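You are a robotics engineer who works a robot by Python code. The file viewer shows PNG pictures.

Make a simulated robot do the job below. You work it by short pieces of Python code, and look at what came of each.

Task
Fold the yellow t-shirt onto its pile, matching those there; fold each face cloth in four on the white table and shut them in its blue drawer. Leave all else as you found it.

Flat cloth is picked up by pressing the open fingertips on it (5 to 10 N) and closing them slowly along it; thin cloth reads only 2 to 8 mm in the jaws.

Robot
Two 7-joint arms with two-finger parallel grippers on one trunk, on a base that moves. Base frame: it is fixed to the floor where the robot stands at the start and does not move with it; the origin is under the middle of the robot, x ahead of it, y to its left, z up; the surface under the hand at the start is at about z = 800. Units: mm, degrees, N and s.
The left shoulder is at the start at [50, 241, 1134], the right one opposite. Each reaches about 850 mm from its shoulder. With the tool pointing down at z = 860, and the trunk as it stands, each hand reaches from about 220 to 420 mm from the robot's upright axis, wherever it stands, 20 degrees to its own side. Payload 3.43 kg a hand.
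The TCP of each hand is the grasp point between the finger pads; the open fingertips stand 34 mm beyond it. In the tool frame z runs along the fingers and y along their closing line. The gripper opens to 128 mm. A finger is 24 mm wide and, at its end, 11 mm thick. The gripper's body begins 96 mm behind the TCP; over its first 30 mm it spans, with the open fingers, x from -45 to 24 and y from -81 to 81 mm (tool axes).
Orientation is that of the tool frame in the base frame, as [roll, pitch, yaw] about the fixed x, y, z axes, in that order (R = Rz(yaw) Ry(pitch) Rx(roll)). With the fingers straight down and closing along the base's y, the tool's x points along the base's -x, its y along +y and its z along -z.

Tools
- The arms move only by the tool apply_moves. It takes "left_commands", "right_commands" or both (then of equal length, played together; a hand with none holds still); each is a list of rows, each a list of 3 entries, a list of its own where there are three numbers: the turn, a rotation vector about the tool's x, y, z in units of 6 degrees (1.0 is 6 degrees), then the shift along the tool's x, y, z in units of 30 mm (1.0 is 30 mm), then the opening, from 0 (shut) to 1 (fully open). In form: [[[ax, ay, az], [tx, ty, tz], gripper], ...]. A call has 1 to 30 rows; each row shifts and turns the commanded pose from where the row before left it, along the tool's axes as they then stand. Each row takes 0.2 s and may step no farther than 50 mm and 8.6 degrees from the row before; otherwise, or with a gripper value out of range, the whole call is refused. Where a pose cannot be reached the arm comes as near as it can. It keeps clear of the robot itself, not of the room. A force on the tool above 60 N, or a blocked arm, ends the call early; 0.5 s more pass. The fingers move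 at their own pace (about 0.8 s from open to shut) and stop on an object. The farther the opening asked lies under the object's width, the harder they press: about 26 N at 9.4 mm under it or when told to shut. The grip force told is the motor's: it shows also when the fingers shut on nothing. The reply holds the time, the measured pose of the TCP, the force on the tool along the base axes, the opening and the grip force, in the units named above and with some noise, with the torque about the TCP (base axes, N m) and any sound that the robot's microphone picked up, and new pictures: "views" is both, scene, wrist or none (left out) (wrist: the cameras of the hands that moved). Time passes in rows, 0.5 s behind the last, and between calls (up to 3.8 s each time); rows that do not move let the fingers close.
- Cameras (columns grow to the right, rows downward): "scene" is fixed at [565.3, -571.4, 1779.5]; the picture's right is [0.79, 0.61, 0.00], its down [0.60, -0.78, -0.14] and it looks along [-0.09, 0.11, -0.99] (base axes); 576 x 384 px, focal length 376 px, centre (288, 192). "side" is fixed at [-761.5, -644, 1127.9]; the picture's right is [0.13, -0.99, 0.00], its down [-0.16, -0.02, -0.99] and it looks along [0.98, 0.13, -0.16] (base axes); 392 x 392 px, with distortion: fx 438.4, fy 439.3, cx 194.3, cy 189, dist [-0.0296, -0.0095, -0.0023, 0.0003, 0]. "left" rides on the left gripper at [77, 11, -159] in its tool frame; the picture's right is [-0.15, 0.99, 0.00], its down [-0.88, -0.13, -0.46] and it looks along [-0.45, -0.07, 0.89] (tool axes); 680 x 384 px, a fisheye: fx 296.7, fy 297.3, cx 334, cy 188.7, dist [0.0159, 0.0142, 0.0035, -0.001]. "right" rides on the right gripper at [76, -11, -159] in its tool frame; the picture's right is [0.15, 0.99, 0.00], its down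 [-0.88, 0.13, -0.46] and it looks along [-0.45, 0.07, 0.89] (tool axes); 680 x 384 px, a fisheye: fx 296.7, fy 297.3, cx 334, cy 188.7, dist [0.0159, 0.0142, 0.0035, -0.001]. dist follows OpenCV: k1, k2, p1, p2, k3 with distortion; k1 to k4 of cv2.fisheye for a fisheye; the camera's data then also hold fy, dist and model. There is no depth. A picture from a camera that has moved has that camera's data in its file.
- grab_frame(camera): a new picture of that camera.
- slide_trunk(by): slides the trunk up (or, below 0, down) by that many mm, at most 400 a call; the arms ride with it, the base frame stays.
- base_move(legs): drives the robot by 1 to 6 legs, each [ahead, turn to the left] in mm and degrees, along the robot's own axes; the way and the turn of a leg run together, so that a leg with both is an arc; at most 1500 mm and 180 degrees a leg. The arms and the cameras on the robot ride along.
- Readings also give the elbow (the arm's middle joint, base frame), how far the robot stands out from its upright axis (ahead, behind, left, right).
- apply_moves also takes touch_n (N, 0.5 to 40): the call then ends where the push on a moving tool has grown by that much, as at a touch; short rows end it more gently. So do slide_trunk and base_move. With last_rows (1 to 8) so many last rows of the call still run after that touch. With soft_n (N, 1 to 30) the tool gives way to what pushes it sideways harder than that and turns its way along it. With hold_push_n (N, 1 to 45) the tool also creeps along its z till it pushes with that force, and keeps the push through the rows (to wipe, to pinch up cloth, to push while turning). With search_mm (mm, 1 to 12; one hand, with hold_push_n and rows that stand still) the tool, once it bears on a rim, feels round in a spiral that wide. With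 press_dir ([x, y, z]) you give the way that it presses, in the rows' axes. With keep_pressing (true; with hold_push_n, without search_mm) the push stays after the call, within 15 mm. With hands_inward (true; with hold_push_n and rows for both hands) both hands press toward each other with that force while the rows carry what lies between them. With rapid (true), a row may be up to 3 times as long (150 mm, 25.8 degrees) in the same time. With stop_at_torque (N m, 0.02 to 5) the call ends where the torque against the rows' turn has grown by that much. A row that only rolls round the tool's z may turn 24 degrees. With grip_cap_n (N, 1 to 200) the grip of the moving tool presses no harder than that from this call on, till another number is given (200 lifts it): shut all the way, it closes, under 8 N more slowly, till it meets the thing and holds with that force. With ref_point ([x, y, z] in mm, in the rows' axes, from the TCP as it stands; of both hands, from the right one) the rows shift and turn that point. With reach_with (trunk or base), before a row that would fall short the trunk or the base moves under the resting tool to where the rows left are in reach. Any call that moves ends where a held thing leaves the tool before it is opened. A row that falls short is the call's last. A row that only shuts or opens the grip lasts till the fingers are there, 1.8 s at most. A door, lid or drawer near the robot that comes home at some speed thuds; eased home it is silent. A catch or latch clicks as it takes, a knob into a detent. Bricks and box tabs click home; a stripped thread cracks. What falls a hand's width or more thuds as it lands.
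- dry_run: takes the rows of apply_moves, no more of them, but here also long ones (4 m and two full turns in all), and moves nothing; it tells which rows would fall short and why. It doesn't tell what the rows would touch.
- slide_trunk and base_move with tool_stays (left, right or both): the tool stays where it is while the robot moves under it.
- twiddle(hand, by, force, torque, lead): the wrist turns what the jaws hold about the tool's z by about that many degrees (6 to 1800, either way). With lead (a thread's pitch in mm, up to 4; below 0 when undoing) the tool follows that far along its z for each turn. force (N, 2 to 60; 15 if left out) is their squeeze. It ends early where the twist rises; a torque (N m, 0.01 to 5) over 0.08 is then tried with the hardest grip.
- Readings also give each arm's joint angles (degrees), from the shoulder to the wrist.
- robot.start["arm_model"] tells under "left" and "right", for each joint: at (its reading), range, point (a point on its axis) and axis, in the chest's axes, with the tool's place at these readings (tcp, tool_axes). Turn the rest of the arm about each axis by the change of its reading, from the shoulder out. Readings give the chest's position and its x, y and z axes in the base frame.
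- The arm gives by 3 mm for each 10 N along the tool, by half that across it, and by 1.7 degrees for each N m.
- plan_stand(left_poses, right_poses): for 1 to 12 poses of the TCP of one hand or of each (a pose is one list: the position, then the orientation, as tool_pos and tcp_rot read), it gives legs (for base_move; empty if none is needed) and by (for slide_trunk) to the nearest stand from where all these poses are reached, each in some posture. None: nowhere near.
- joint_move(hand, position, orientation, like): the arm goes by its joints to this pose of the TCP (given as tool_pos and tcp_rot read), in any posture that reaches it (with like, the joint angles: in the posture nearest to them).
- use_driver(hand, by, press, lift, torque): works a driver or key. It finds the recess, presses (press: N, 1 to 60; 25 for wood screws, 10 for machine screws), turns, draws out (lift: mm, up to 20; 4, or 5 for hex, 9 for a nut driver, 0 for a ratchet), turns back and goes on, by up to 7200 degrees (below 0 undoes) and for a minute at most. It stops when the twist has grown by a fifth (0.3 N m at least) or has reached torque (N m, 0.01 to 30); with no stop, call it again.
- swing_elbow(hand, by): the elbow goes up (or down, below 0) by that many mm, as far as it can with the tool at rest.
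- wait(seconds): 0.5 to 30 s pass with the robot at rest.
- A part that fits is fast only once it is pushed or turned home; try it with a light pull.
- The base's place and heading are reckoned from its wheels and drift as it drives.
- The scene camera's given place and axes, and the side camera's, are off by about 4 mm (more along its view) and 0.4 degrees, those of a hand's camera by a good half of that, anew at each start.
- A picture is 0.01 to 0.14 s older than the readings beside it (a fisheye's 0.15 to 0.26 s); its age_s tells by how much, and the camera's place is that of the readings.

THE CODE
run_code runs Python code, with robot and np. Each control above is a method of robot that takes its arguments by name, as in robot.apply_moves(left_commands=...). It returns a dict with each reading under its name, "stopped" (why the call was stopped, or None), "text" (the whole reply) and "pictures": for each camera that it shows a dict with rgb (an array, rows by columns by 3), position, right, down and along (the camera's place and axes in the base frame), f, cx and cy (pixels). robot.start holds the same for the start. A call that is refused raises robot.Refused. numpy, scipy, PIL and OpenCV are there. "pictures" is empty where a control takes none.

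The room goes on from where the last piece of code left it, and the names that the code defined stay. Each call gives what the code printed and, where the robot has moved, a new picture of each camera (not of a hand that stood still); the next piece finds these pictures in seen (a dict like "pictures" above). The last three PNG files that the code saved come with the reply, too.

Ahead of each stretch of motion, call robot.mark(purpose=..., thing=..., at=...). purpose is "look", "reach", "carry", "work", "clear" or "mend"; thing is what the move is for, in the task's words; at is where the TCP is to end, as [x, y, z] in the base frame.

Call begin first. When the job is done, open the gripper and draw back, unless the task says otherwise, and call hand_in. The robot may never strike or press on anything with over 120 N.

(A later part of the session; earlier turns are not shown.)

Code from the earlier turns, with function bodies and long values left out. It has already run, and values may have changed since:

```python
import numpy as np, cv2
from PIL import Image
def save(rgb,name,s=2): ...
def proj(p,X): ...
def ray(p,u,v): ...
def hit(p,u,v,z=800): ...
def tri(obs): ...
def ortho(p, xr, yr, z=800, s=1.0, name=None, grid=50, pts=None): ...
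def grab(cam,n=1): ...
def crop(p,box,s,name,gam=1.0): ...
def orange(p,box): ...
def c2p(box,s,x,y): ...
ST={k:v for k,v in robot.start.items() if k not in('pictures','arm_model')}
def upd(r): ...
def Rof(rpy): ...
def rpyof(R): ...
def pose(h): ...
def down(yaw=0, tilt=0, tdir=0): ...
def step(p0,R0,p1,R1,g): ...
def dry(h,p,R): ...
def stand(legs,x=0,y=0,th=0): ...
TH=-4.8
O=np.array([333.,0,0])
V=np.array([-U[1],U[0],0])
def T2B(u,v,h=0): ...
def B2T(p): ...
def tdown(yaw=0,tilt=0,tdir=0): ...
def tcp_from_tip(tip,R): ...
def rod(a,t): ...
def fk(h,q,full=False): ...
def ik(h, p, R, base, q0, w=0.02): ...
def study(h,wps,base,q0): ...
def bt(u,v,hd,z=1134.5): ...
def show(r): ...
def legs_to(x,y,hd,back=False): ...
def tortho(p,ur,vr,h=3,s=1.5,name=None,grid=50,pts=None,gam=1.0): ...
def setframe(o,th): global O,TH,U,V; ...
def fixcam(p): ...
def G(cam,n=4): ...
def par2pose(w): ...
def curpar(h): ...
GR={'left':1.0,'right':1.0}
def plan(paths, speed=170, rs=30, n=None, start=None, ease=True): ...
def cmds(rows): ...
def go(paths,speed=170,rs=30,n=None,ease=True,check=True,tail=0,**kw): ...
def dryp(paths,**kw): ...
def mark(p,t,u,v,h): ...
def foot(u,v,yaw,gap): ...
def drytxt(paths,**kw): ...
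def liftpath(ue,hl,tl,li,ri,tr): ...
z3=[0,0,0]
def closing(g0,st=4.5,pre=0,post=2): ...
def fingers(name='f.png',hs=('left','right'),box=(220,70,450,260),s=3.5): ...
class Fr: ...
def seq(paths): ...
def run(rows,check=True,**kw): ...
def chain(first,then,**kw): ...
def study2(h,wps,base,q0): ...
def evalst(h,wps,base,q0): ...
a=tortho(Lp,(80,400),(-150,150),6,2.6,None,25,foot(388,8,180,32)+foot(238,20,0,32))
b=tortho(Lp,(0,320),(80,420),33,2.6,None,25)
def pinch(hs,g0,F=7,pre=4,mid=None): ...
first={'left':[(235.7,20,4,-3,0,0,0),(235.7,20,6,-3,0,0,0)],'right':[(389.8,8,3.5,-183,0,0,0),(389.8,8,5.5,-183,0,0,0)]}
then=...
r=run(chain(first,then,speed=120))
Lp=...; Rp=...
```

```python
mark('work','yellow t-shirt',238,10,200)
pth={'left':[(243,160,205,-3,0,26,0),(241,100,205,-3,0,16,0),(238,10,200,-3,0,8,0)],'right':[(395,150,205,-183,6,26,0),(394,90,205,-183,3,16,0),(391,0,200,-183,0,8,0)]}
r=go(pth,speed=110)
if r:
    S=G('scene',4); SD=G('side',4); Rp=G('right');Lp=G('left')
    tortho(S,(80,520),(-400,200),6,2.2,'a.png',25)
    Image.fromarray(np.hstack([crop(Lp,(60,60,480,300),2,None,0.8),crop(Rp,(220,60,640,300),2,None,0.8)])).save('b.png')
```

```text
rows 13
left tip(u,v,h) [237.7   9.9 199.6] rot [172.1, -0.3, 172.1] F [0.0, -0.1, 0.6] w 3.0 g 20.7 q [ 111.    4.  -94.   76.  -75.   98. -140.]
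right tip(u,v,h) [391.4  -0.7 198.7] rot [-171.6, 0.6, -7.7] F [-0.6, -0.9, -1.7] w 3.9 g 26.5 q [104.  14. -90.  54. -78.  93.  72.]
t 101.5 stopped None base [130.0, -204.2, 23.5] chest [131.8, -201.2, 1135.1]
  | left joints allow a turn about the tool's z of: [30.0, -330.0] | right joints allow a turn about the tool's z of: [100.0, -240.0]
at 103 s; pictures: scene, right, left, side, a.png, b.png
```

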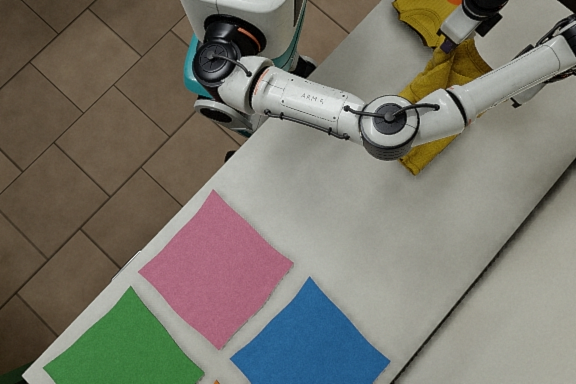

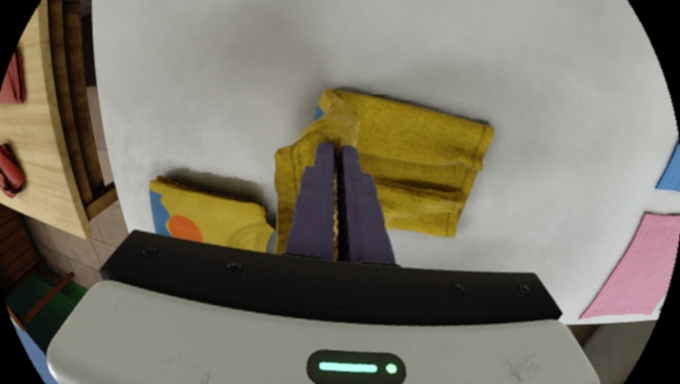

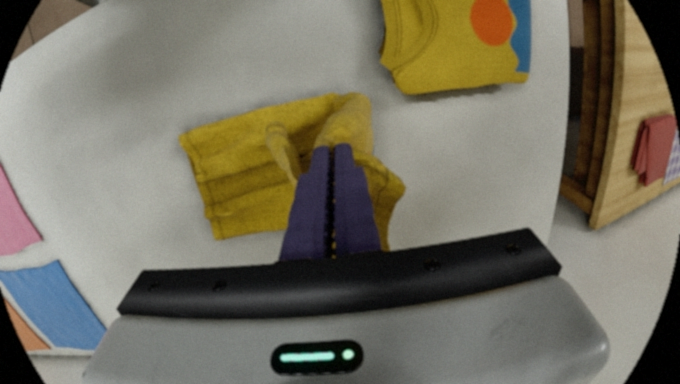

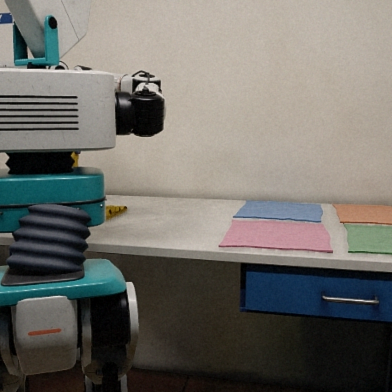

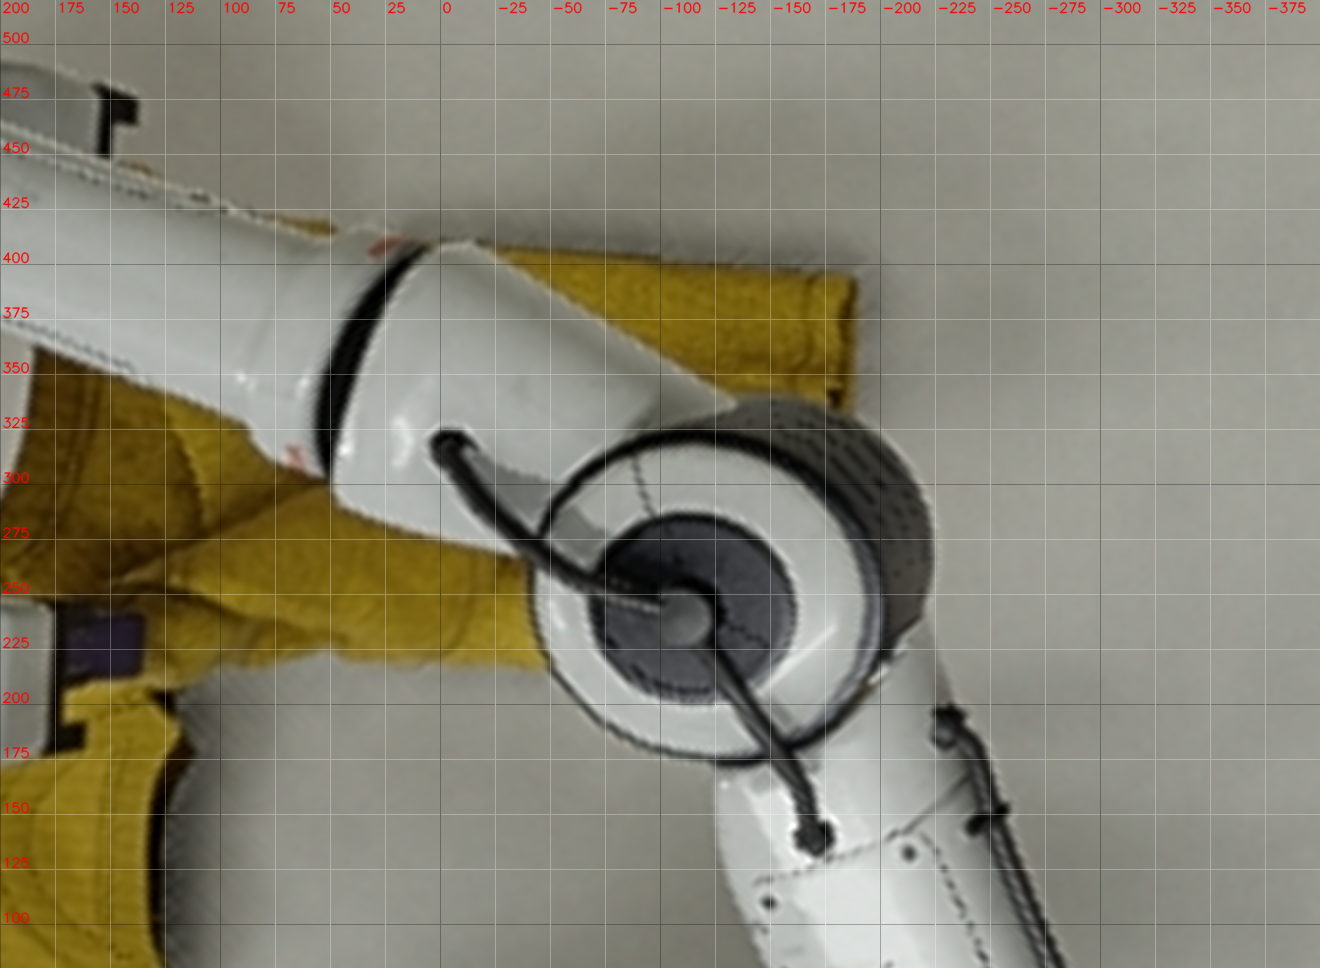

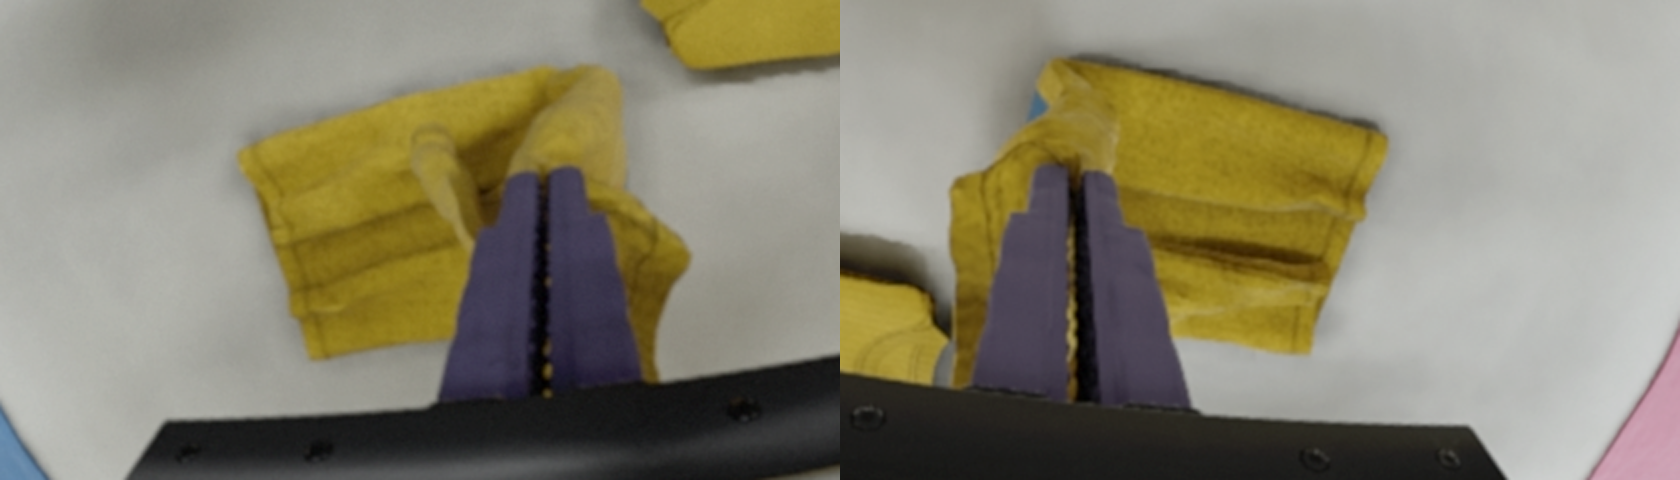

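```python
crop(Lp,(160,70,420,260),5,'a.png',1.0)
crop(Rp,(260,70,520,260),5,'b.png',1.0)
crop(S,(380,0,530,190),6,'c.png',0.8)
print(B2T(hit(Lp,181,136,806)),B2T(hit(Lp,216,239,806)),B2T(hit(Rp,493,128,808)),B2T(hit(Rp,455,236,806)))
```

```text
[ 221.91601089 -173.9288873     6.        ] [ 392.37003398 -186.63023959    6.        ] [ 398.32671249 -188.39483154    8.        ] [ 220.0617295  -182.73664595    6.        ]
at 103 s; pictures: a.png, b.png, c.png
```

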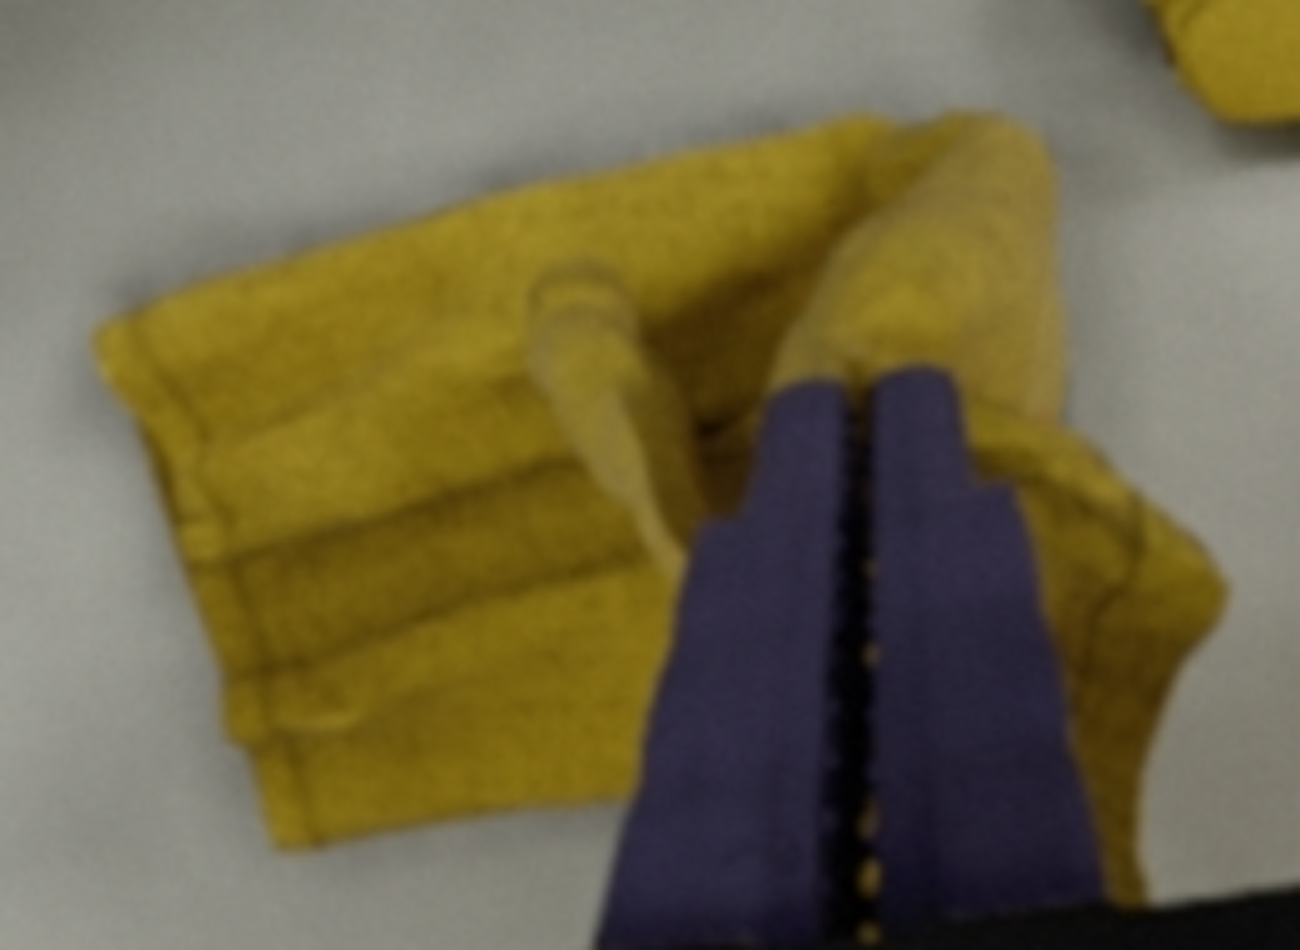

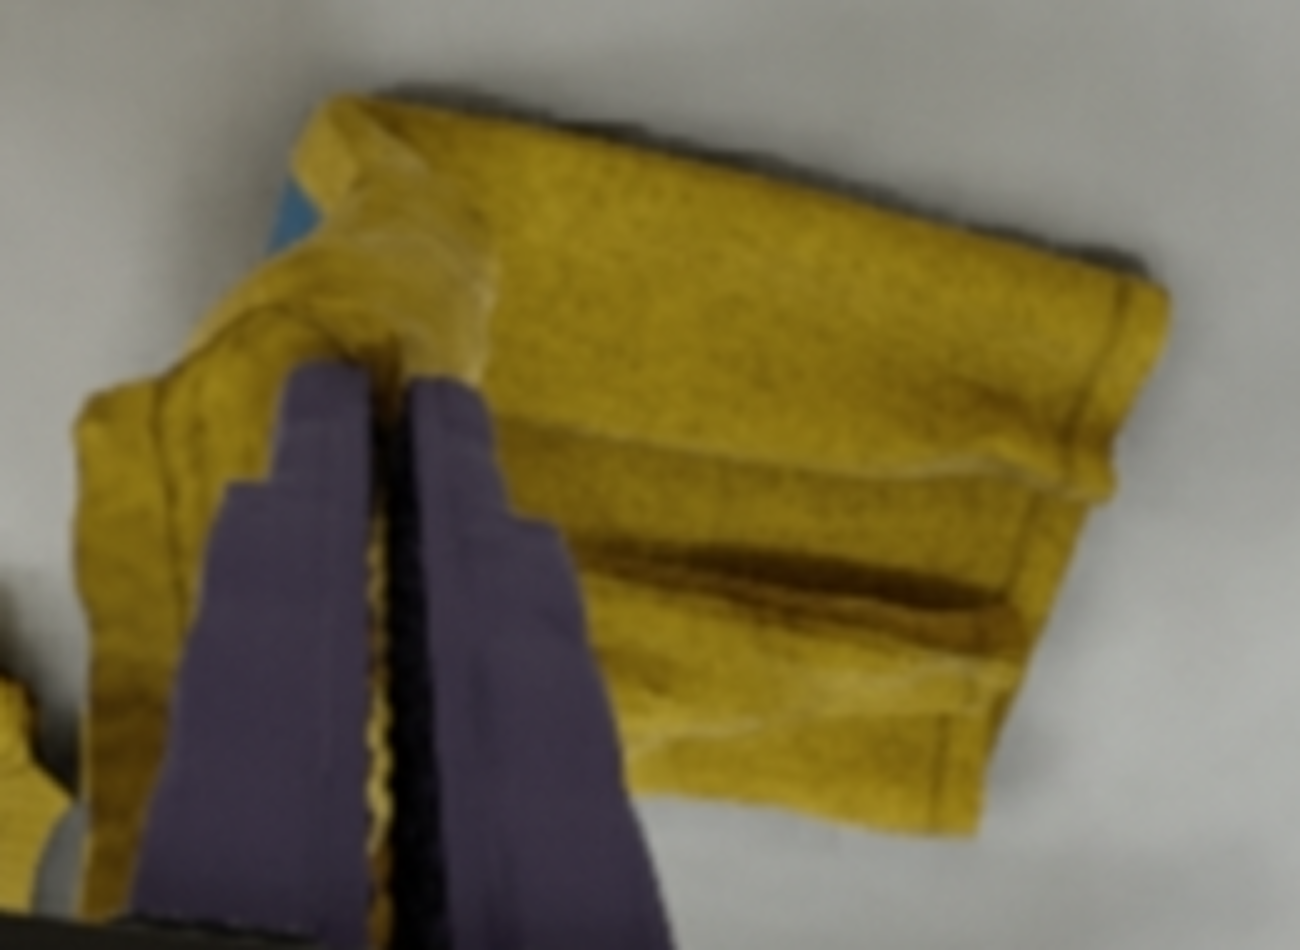

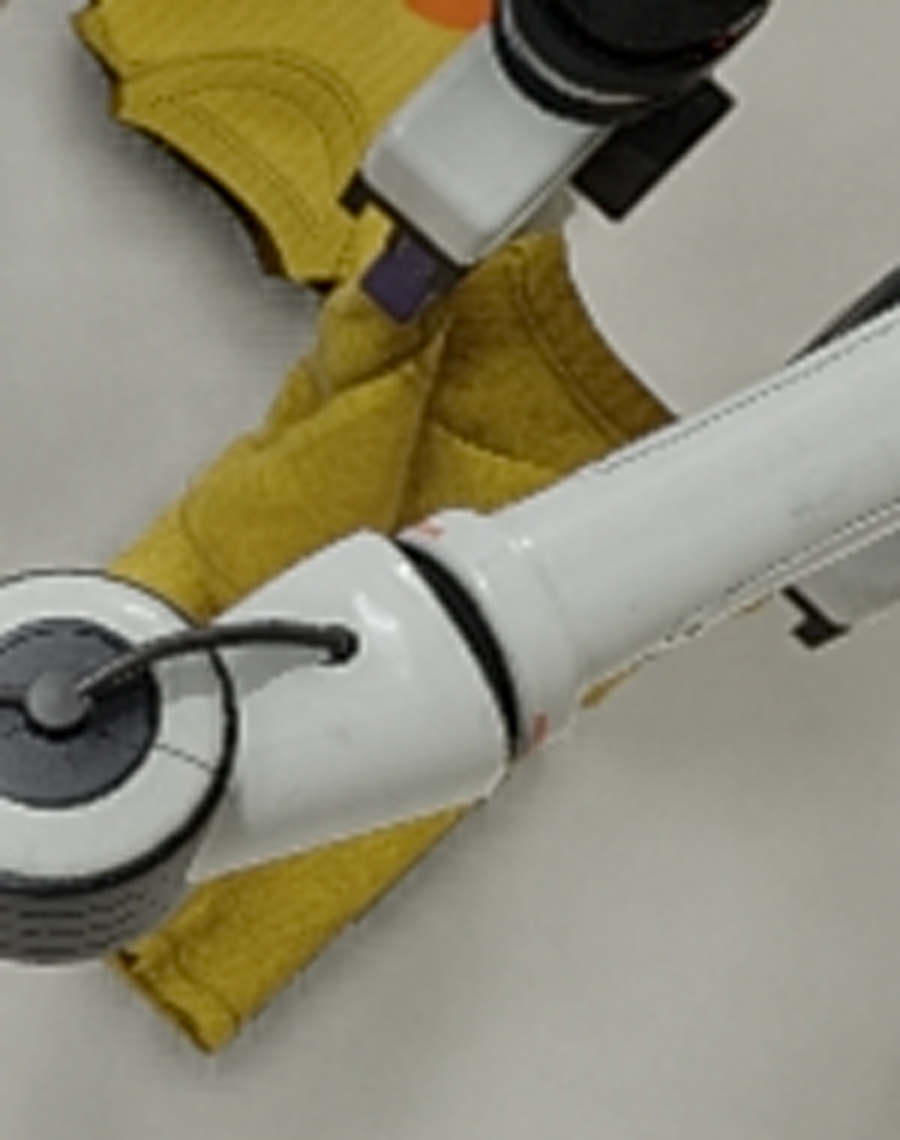

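```python
im=crop(S,(360,0,530,190),6,None,0.8).copy()
for h in (20,40,60,80,100,120,140):
    X=hit(Lp,*c2p((160,70),5,580,268),800+h); q=proj(S,X); print(h,np.round(B2T(X)),np.round(proj(Rp,X)))
    cv2.circle(im,(int((q[0]-360+.5)*6),int((q[1]+.5)*6)),4,(255,0,0),-1)
    X=hit(Lp,*c2p((160,70),5,585,315),800+h); q=proj(S,X)
    cv2.circle(im,(int((q[0]-360+.5)*6),int((q[1]+.5)*6)),4,(0,0,255),-1)
Image.fromarray(im).save('a.png')
crop(SD,(60,140,150,240),9,'b.png',0.7);
```

```text
20 [239. -40.  20.] [369. 218.]
40 [235. -38.  40.] [366. 227.]
60 [231. -36.  60.] [363. 238.]
80 [226. -34.  80.] [360. 249.]
100 [222. -32. 100.] [357. 261.]
120 [218. -30. 120.] [353. 273.]
140 [214. -28. 140.] [349. 287.]
at 103 s; pictures: a.png, b.png
```

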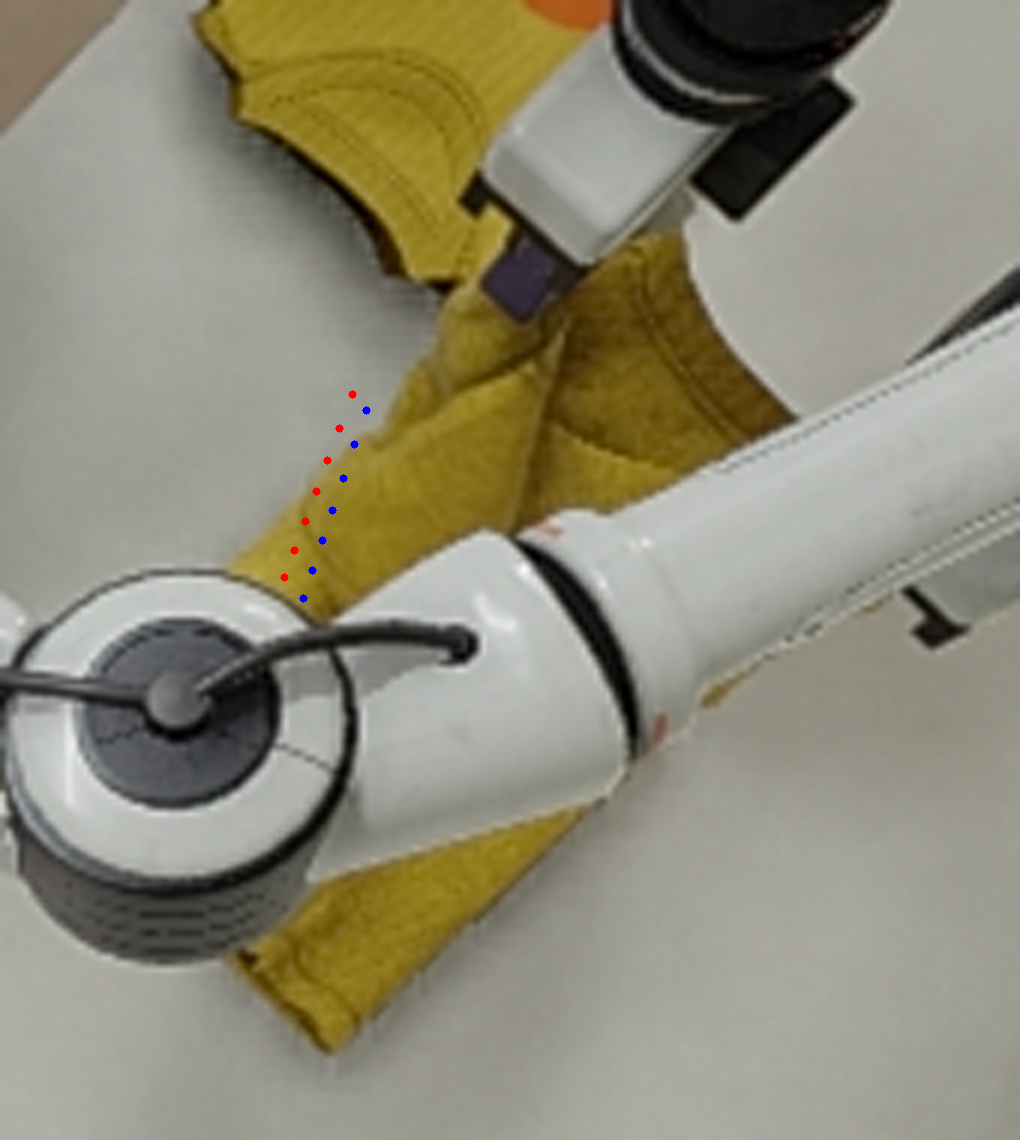

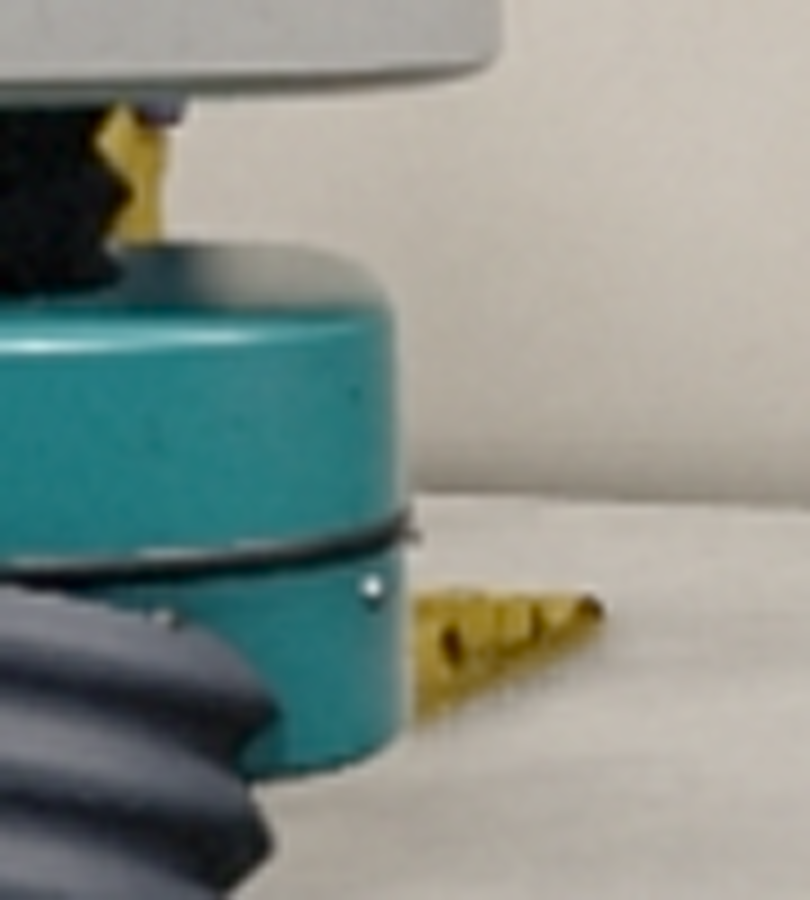

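```python
mark('work','yellow t-shirt',234,-120,26)
pth={'left':[(237,-50,152,-3,0,10,0),(235,-100,85,-3,0,12,0),(234,-120,28,-3,0,12,0)],'right':[(390,-60,152,-183,0,10,0),(388,-110,85,-183,0,14,0),(387,-130,28,-183,0,15,0)]}
r=go(pth,speed=110)
if r:
    S=G('scene',4); SD=G('side',4); Rp=G('right');Lp=G('left')
    tortho(S,(150,480),(-260,160),15,3,'a.png',25)
    Image.fromarray(np.hstack([tortho(Lp,(150,480),(-230,110),18,2.5,None,25),tortho(Rp,(150,480),(-230,110),18,2.5,None,25)])).save('b.png')
    Image.fromarray(np.hstack([crop(Lp,(200,60,620,300),2,None,0.8),crop(Rp,(60,60,480,300),2,None,0.8)])).save('c.png')
```

```text
rows 13
left tip(u,v,h) [ 233.6 -119.7   27.9] rot [168.2, -0.9, 172.4] F [-0.6, 0.4, 1.5] w 3.0 g 20.7 q [  92.  -18. -100.   69.  -91.   91. -125.]
right tip(u,v,h) [ 386.9 -130.2   28.7] rot [-165.1, 0.7, -7.8] F [-0.5, -1.6, -0.3] w 3.9 g 26.3 q [ 88.  47. -95.  91. -87.  70.  75.]
t 106.3 stopped None base [129.9, -204.2, 23.5] chest [131.7, -201.2, 1134.0]
  | left joints allow a turn about the tool's z of: [40.0, -300.0] | right joints allow a turn about the tool's z of: [90.0, -240.0]
at 114 s; pictures: scene, right, left, side, a.png, b.png, c.png
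```

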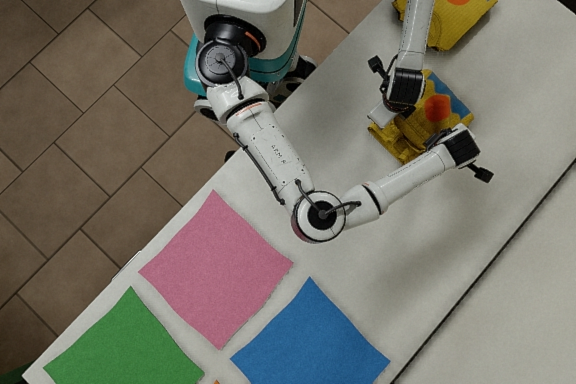

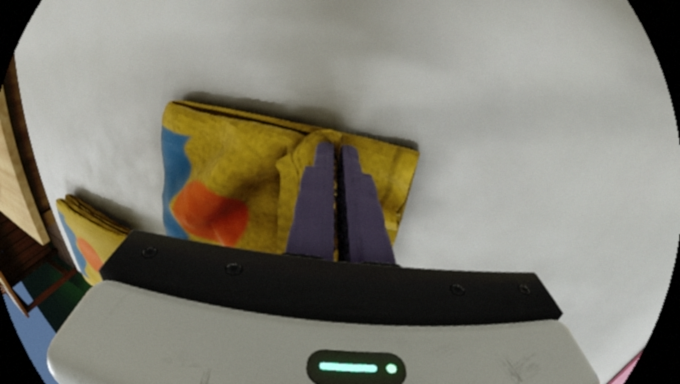

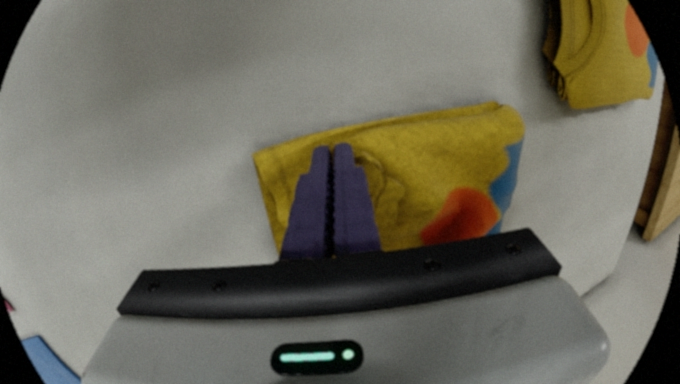

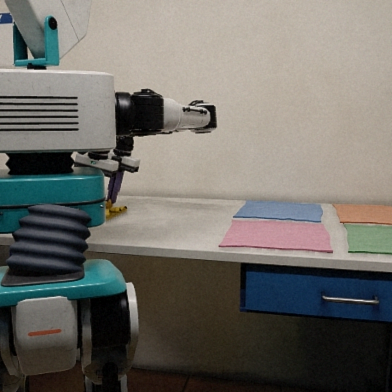

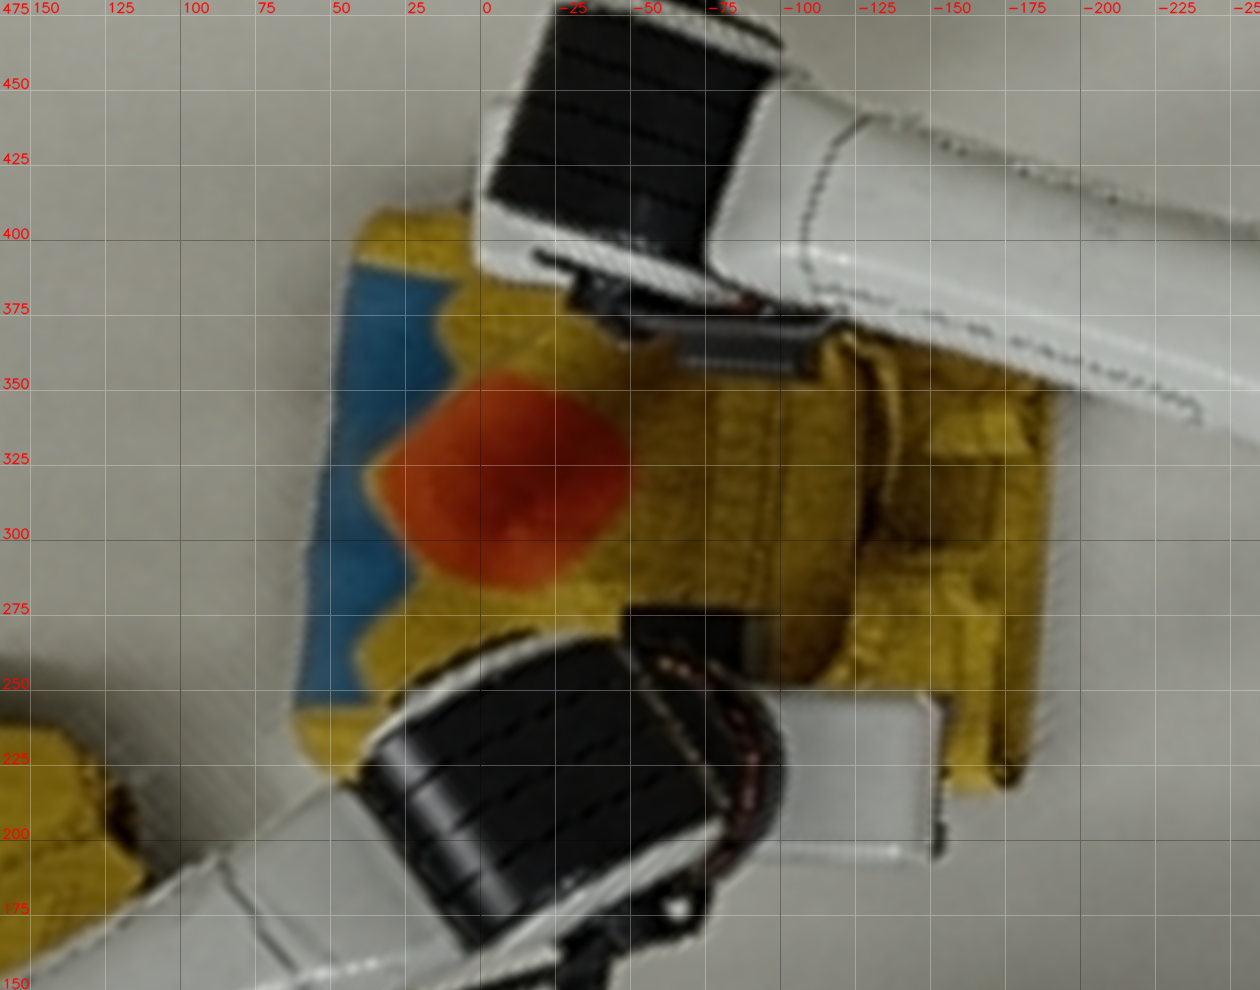

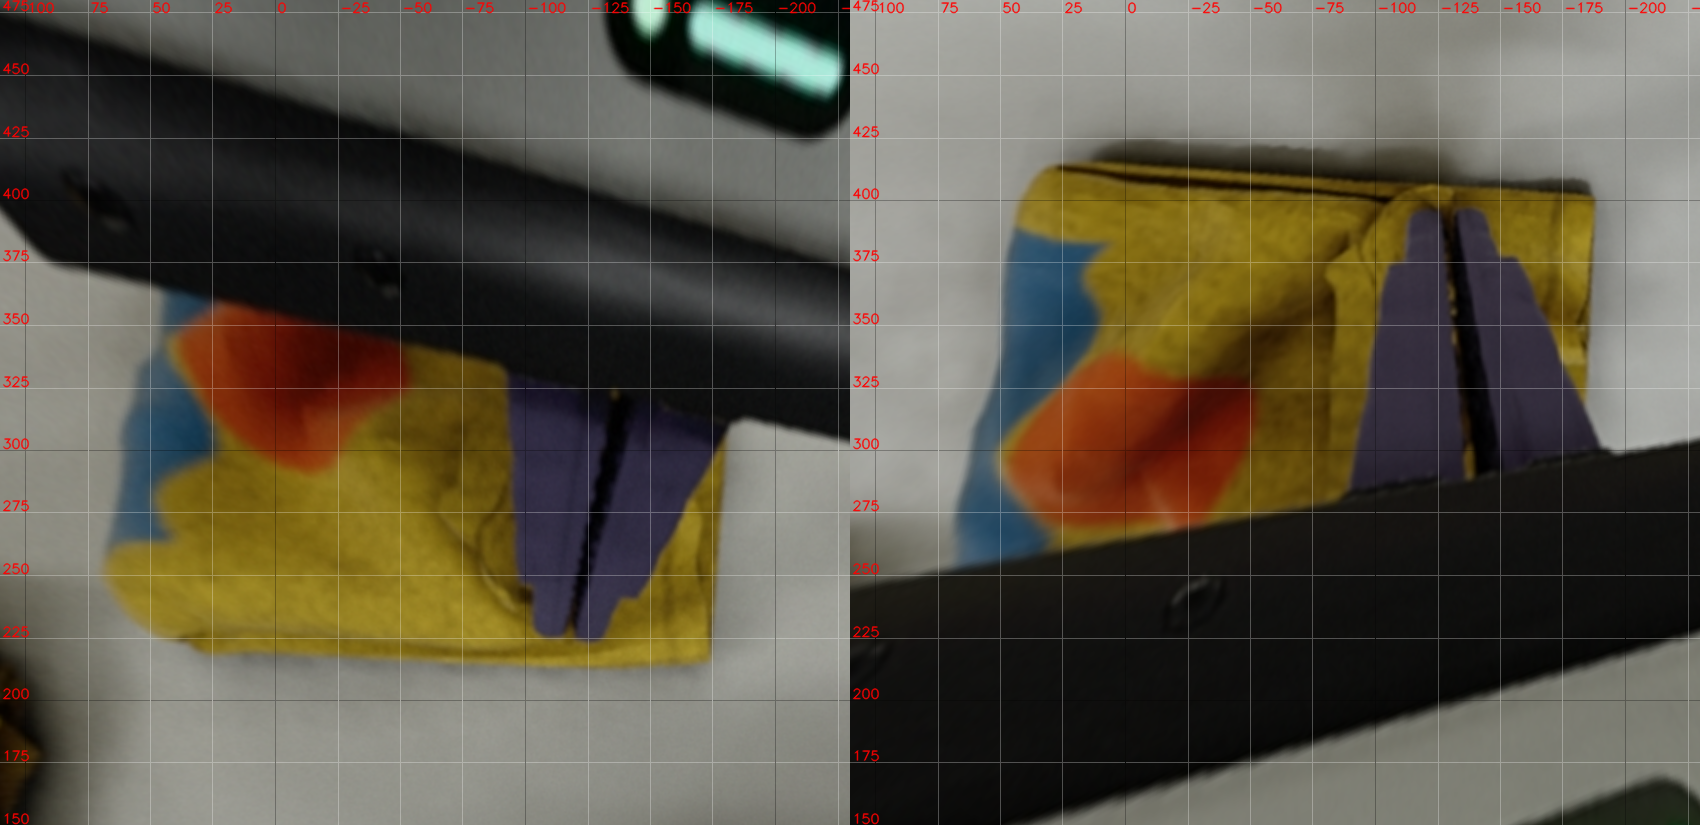

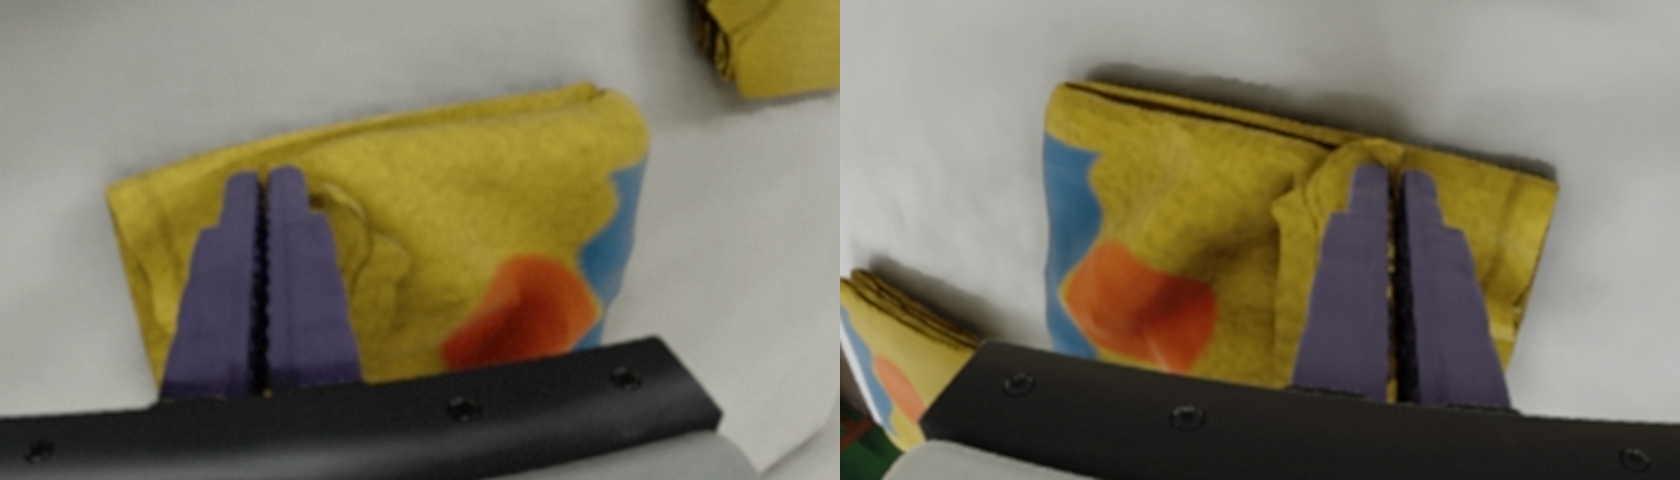

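```python
mark('work','yellow t-shirt',231,-185,22)
Lw=[(234,-124,25,-3,0,9,0),(233.5,-127,23,-3,0,5,0),(233.5,-128,23,-3,0,1,26),(233,-132,22,-3,0,-2,26),(233,-145,21,-3,0,-4,26),(232,-160,20,-3,0,-5,26),(231,-175,19,-3,0,-6,26),(231,-188,21,-3,0,-6,26),(231,-192,36,-3,0,-6,40),(232,-180,58,-3,0,-4,56),(233,-165,65,-3,0,-2,56)]
Rw=[(u+153,v-10,h,y-180,a,b,g) for u,v,h,y,a,b,g in Lw]
r=run(seq({'left':Lw,'right':Rw}))
def look_bundle(ur=(150,480),vr=(-250,110),h=20):
    global S,SD,Rp,Lp
    S=G('scene',4); SD=G('side',4); Rp=G('right');Lp=G('left')
    tortho(S,ur,vr,h,3,'a.png',25)
    Image.fromarray(np.hstack([tortho(Lp,ur,vr,h,2.4,None,25),tortho(Rp,ur,vr,h,2.4,None,25)])).save('b.png')
    Image.fromarray(np.hstack([crop(Lp,(200,60,620,300),2,None,0.8),crop(Rp,(60,60,480,300),2,None,0.8)])).save('c.png')
if r: look_bundle()
```

```text
rows 11
left tip(u,v,h) [ 233.4 -164.9   65.8] rot [-178.3, 0.3, 172.2] F [-0.9, -0.2, -0.2] w 55.8 g 0.0 q [  92.  -14.  -92.   73.  -87.   87. -125.]
right tip(u,v,h) [ 386.  -174.3   65.6] rot [177.7, -0.2, -7.8] F [0.7, -2.3, -1.9] w 55.8 g 0.1 q [ 95.  41. -97.  87. -87.  88.  78.]
t 117.9 stopped None base [130.0, -204.2, 23.5] chest [131.7, -201.0, 1134.0]
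  | left joints allow a turn about the tool's z of: [40.0, -300.0] | right joints allow a turn about the tool's z of: [90.0, -250.0]
at 119 s; pictures: scene, right, left, side, a.png, b.png, c.png
```

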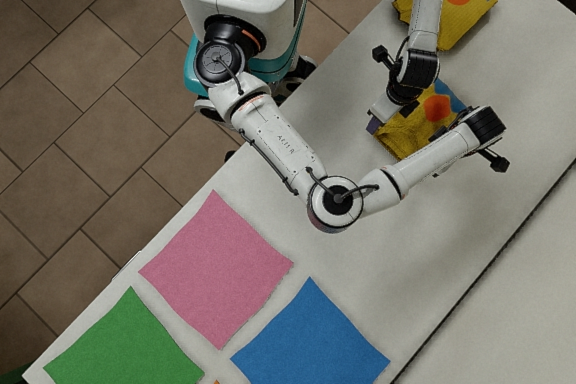

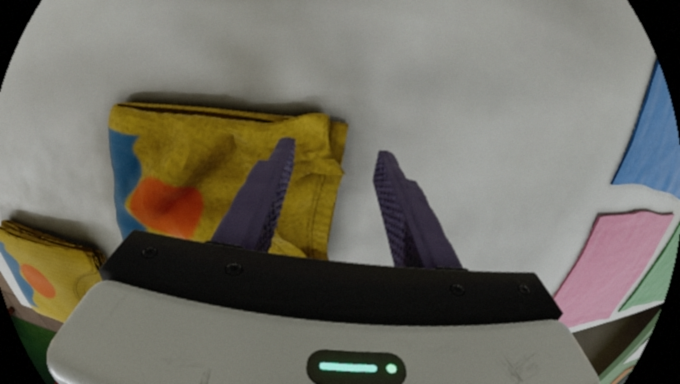

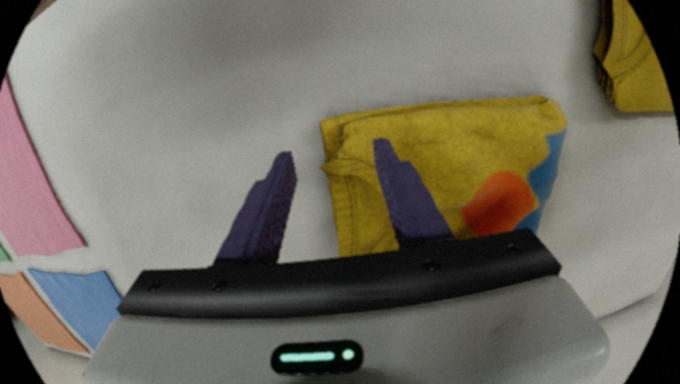

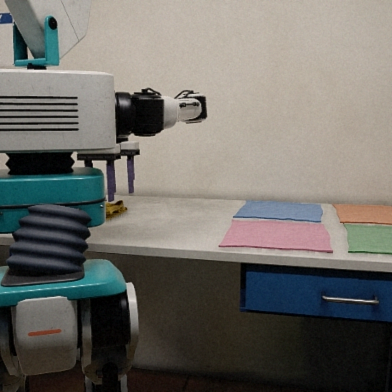

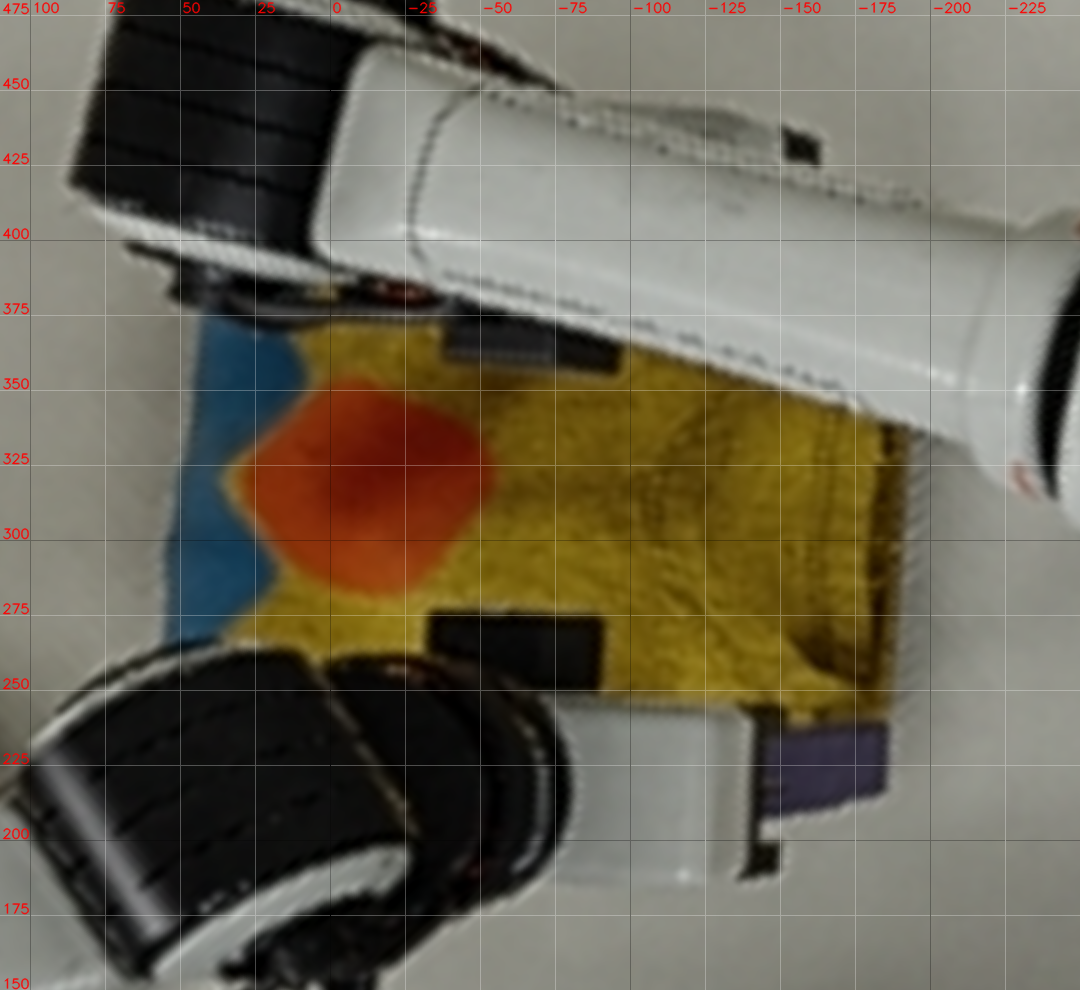

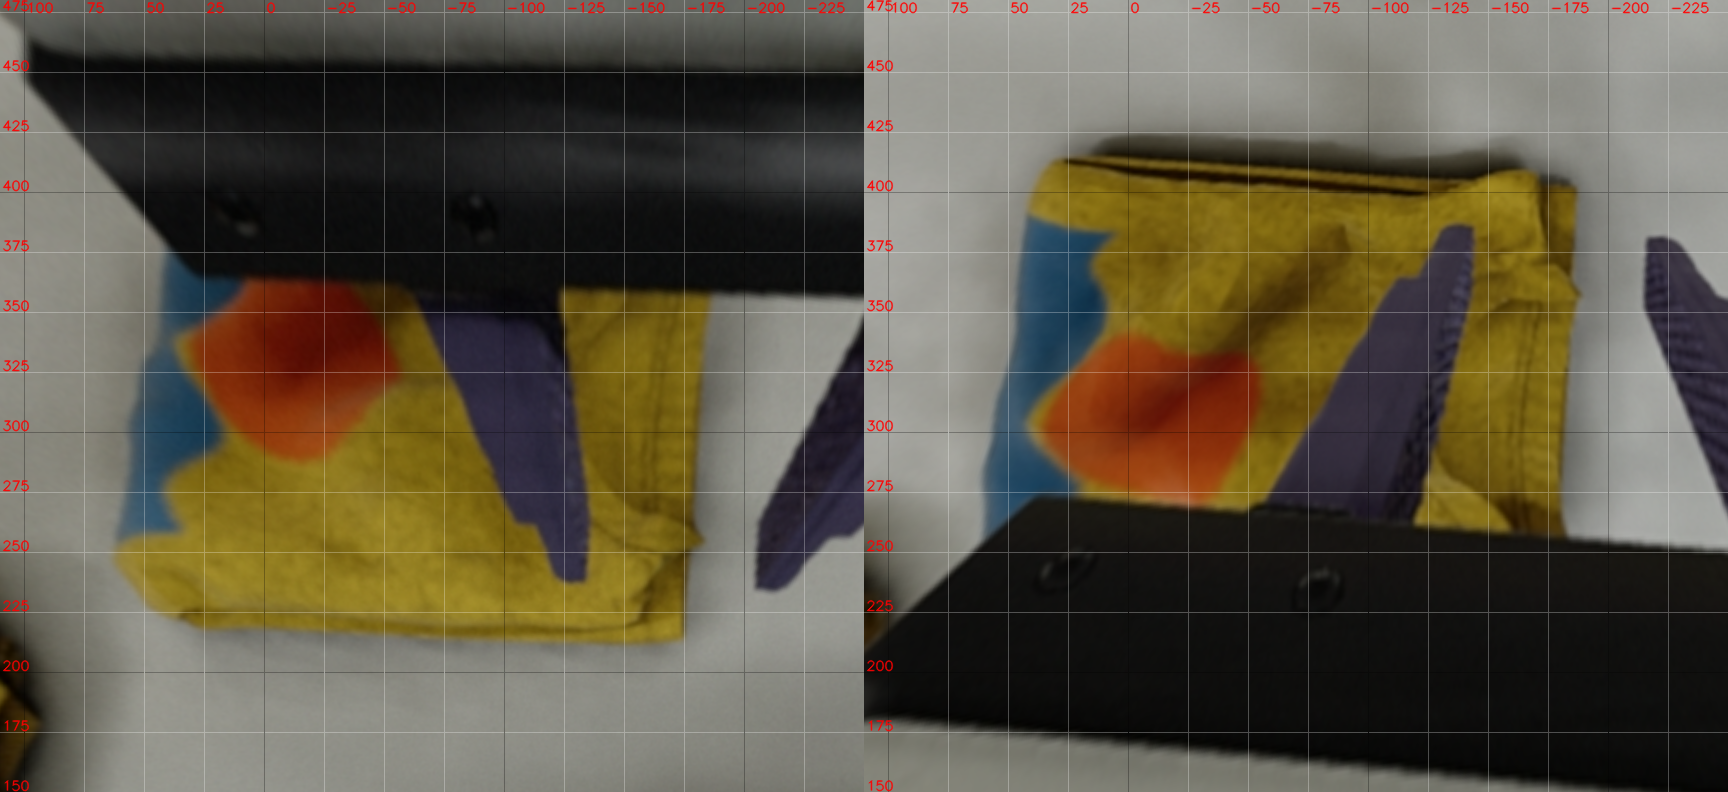

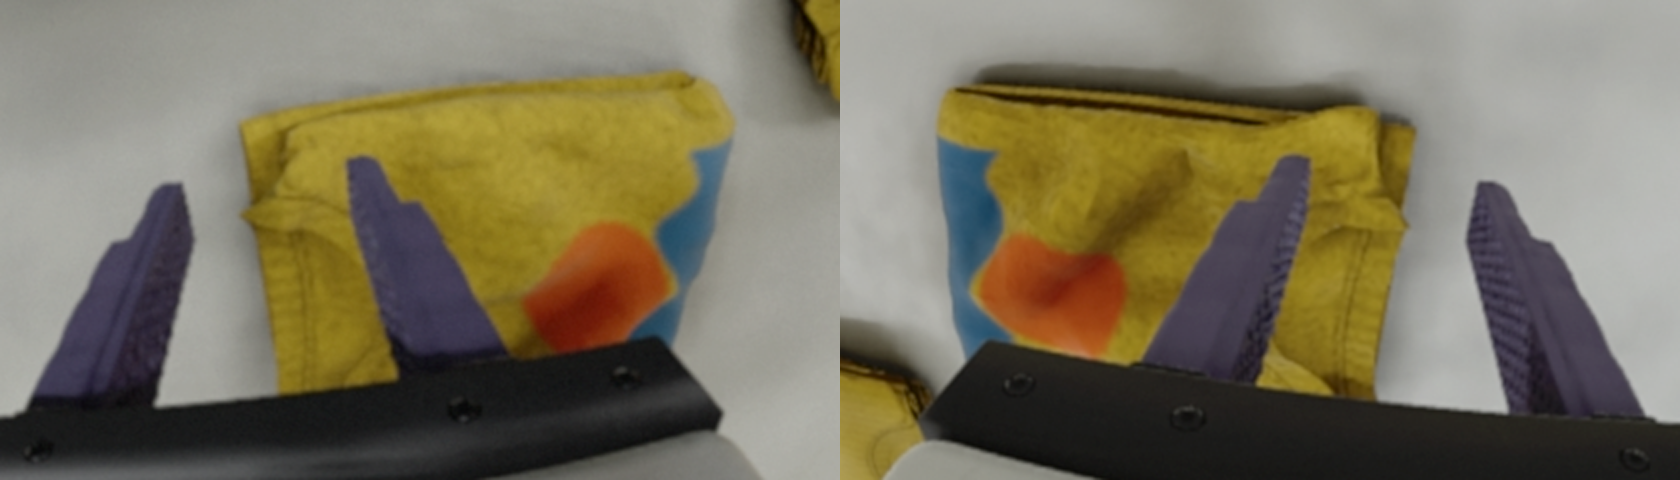

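```python
mark('reach','yellow t-shirt',236,-122,10)
r=go({'left':[(235,-126,48,-3,0,0,58),(236,-121,18,-3,0,0,58)],'right':[(387,-136,48,-183,0,0,58),(387,-131,18,-183,0,0,58)]},speed=90)
if r:
    mark('work','yellow t-shirt',236,-122,8)
    r=pinch(['left','right'],58,10,pre=4,mid=[44,28,12])
    look_bundle()
```

```text
rows 7
left tip(u,v,h) [ 235.7 -121.    17.6] rot [-179.8, -0.2, 172.1] F [-0.9, -1.3, 0.7] w 57.9 g 0.1 q [  88.   -9.  -96.   74.  -90.   84. -128.]
right tip(u,v,h) [ 386.9 -131.1   17.9] rot [-179.7, 0.0, -7.9] F [0.6, -1.7, 2.4] w 56.1 g 0.1 q [  91.   35. -100.   82.  -88.   81.   78.]
t 120.7 stopped None base [129.9, -204.2, 23.5] chest [131.7, -201.2, 1133.3]
  | left joints allow a turn about the tool's z of: [40.0, -300.0] | right joints allow a turn about the tool's z of: [90.0, -250.0]
pinch s 3.799999999999997
left tip(u,v,h) [ 236.2 -121.5    9.3] rot [-179.9, 0.5, 172.4] F [2.2, -0.2, 9.7] w 14.4 g 7.7 q [  87.   -9.  -97.   75.  -91.   82. -128.]
right tip(u,v,h) [ 386.5 -130.     8.1] rot [-179.5, 0.0, -7.8] F [0.4, -3.3, 9.8] w 13.5 g 3.7 q [  90.   35. -100.   81.  -89.   80.   78.]
t 124.5 stopped None base [130.0, -204.2, 23.5] chest [130.5, -201.3, 1133.4]
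  | left joints allow a turn about the tool's z of: [40.0, -300.0] | right joints allow a turn about the tool's z of: [90.0, -250.0]
at 132 s; pictures: scene, right, left, side, a.png, b.png, c.png
```

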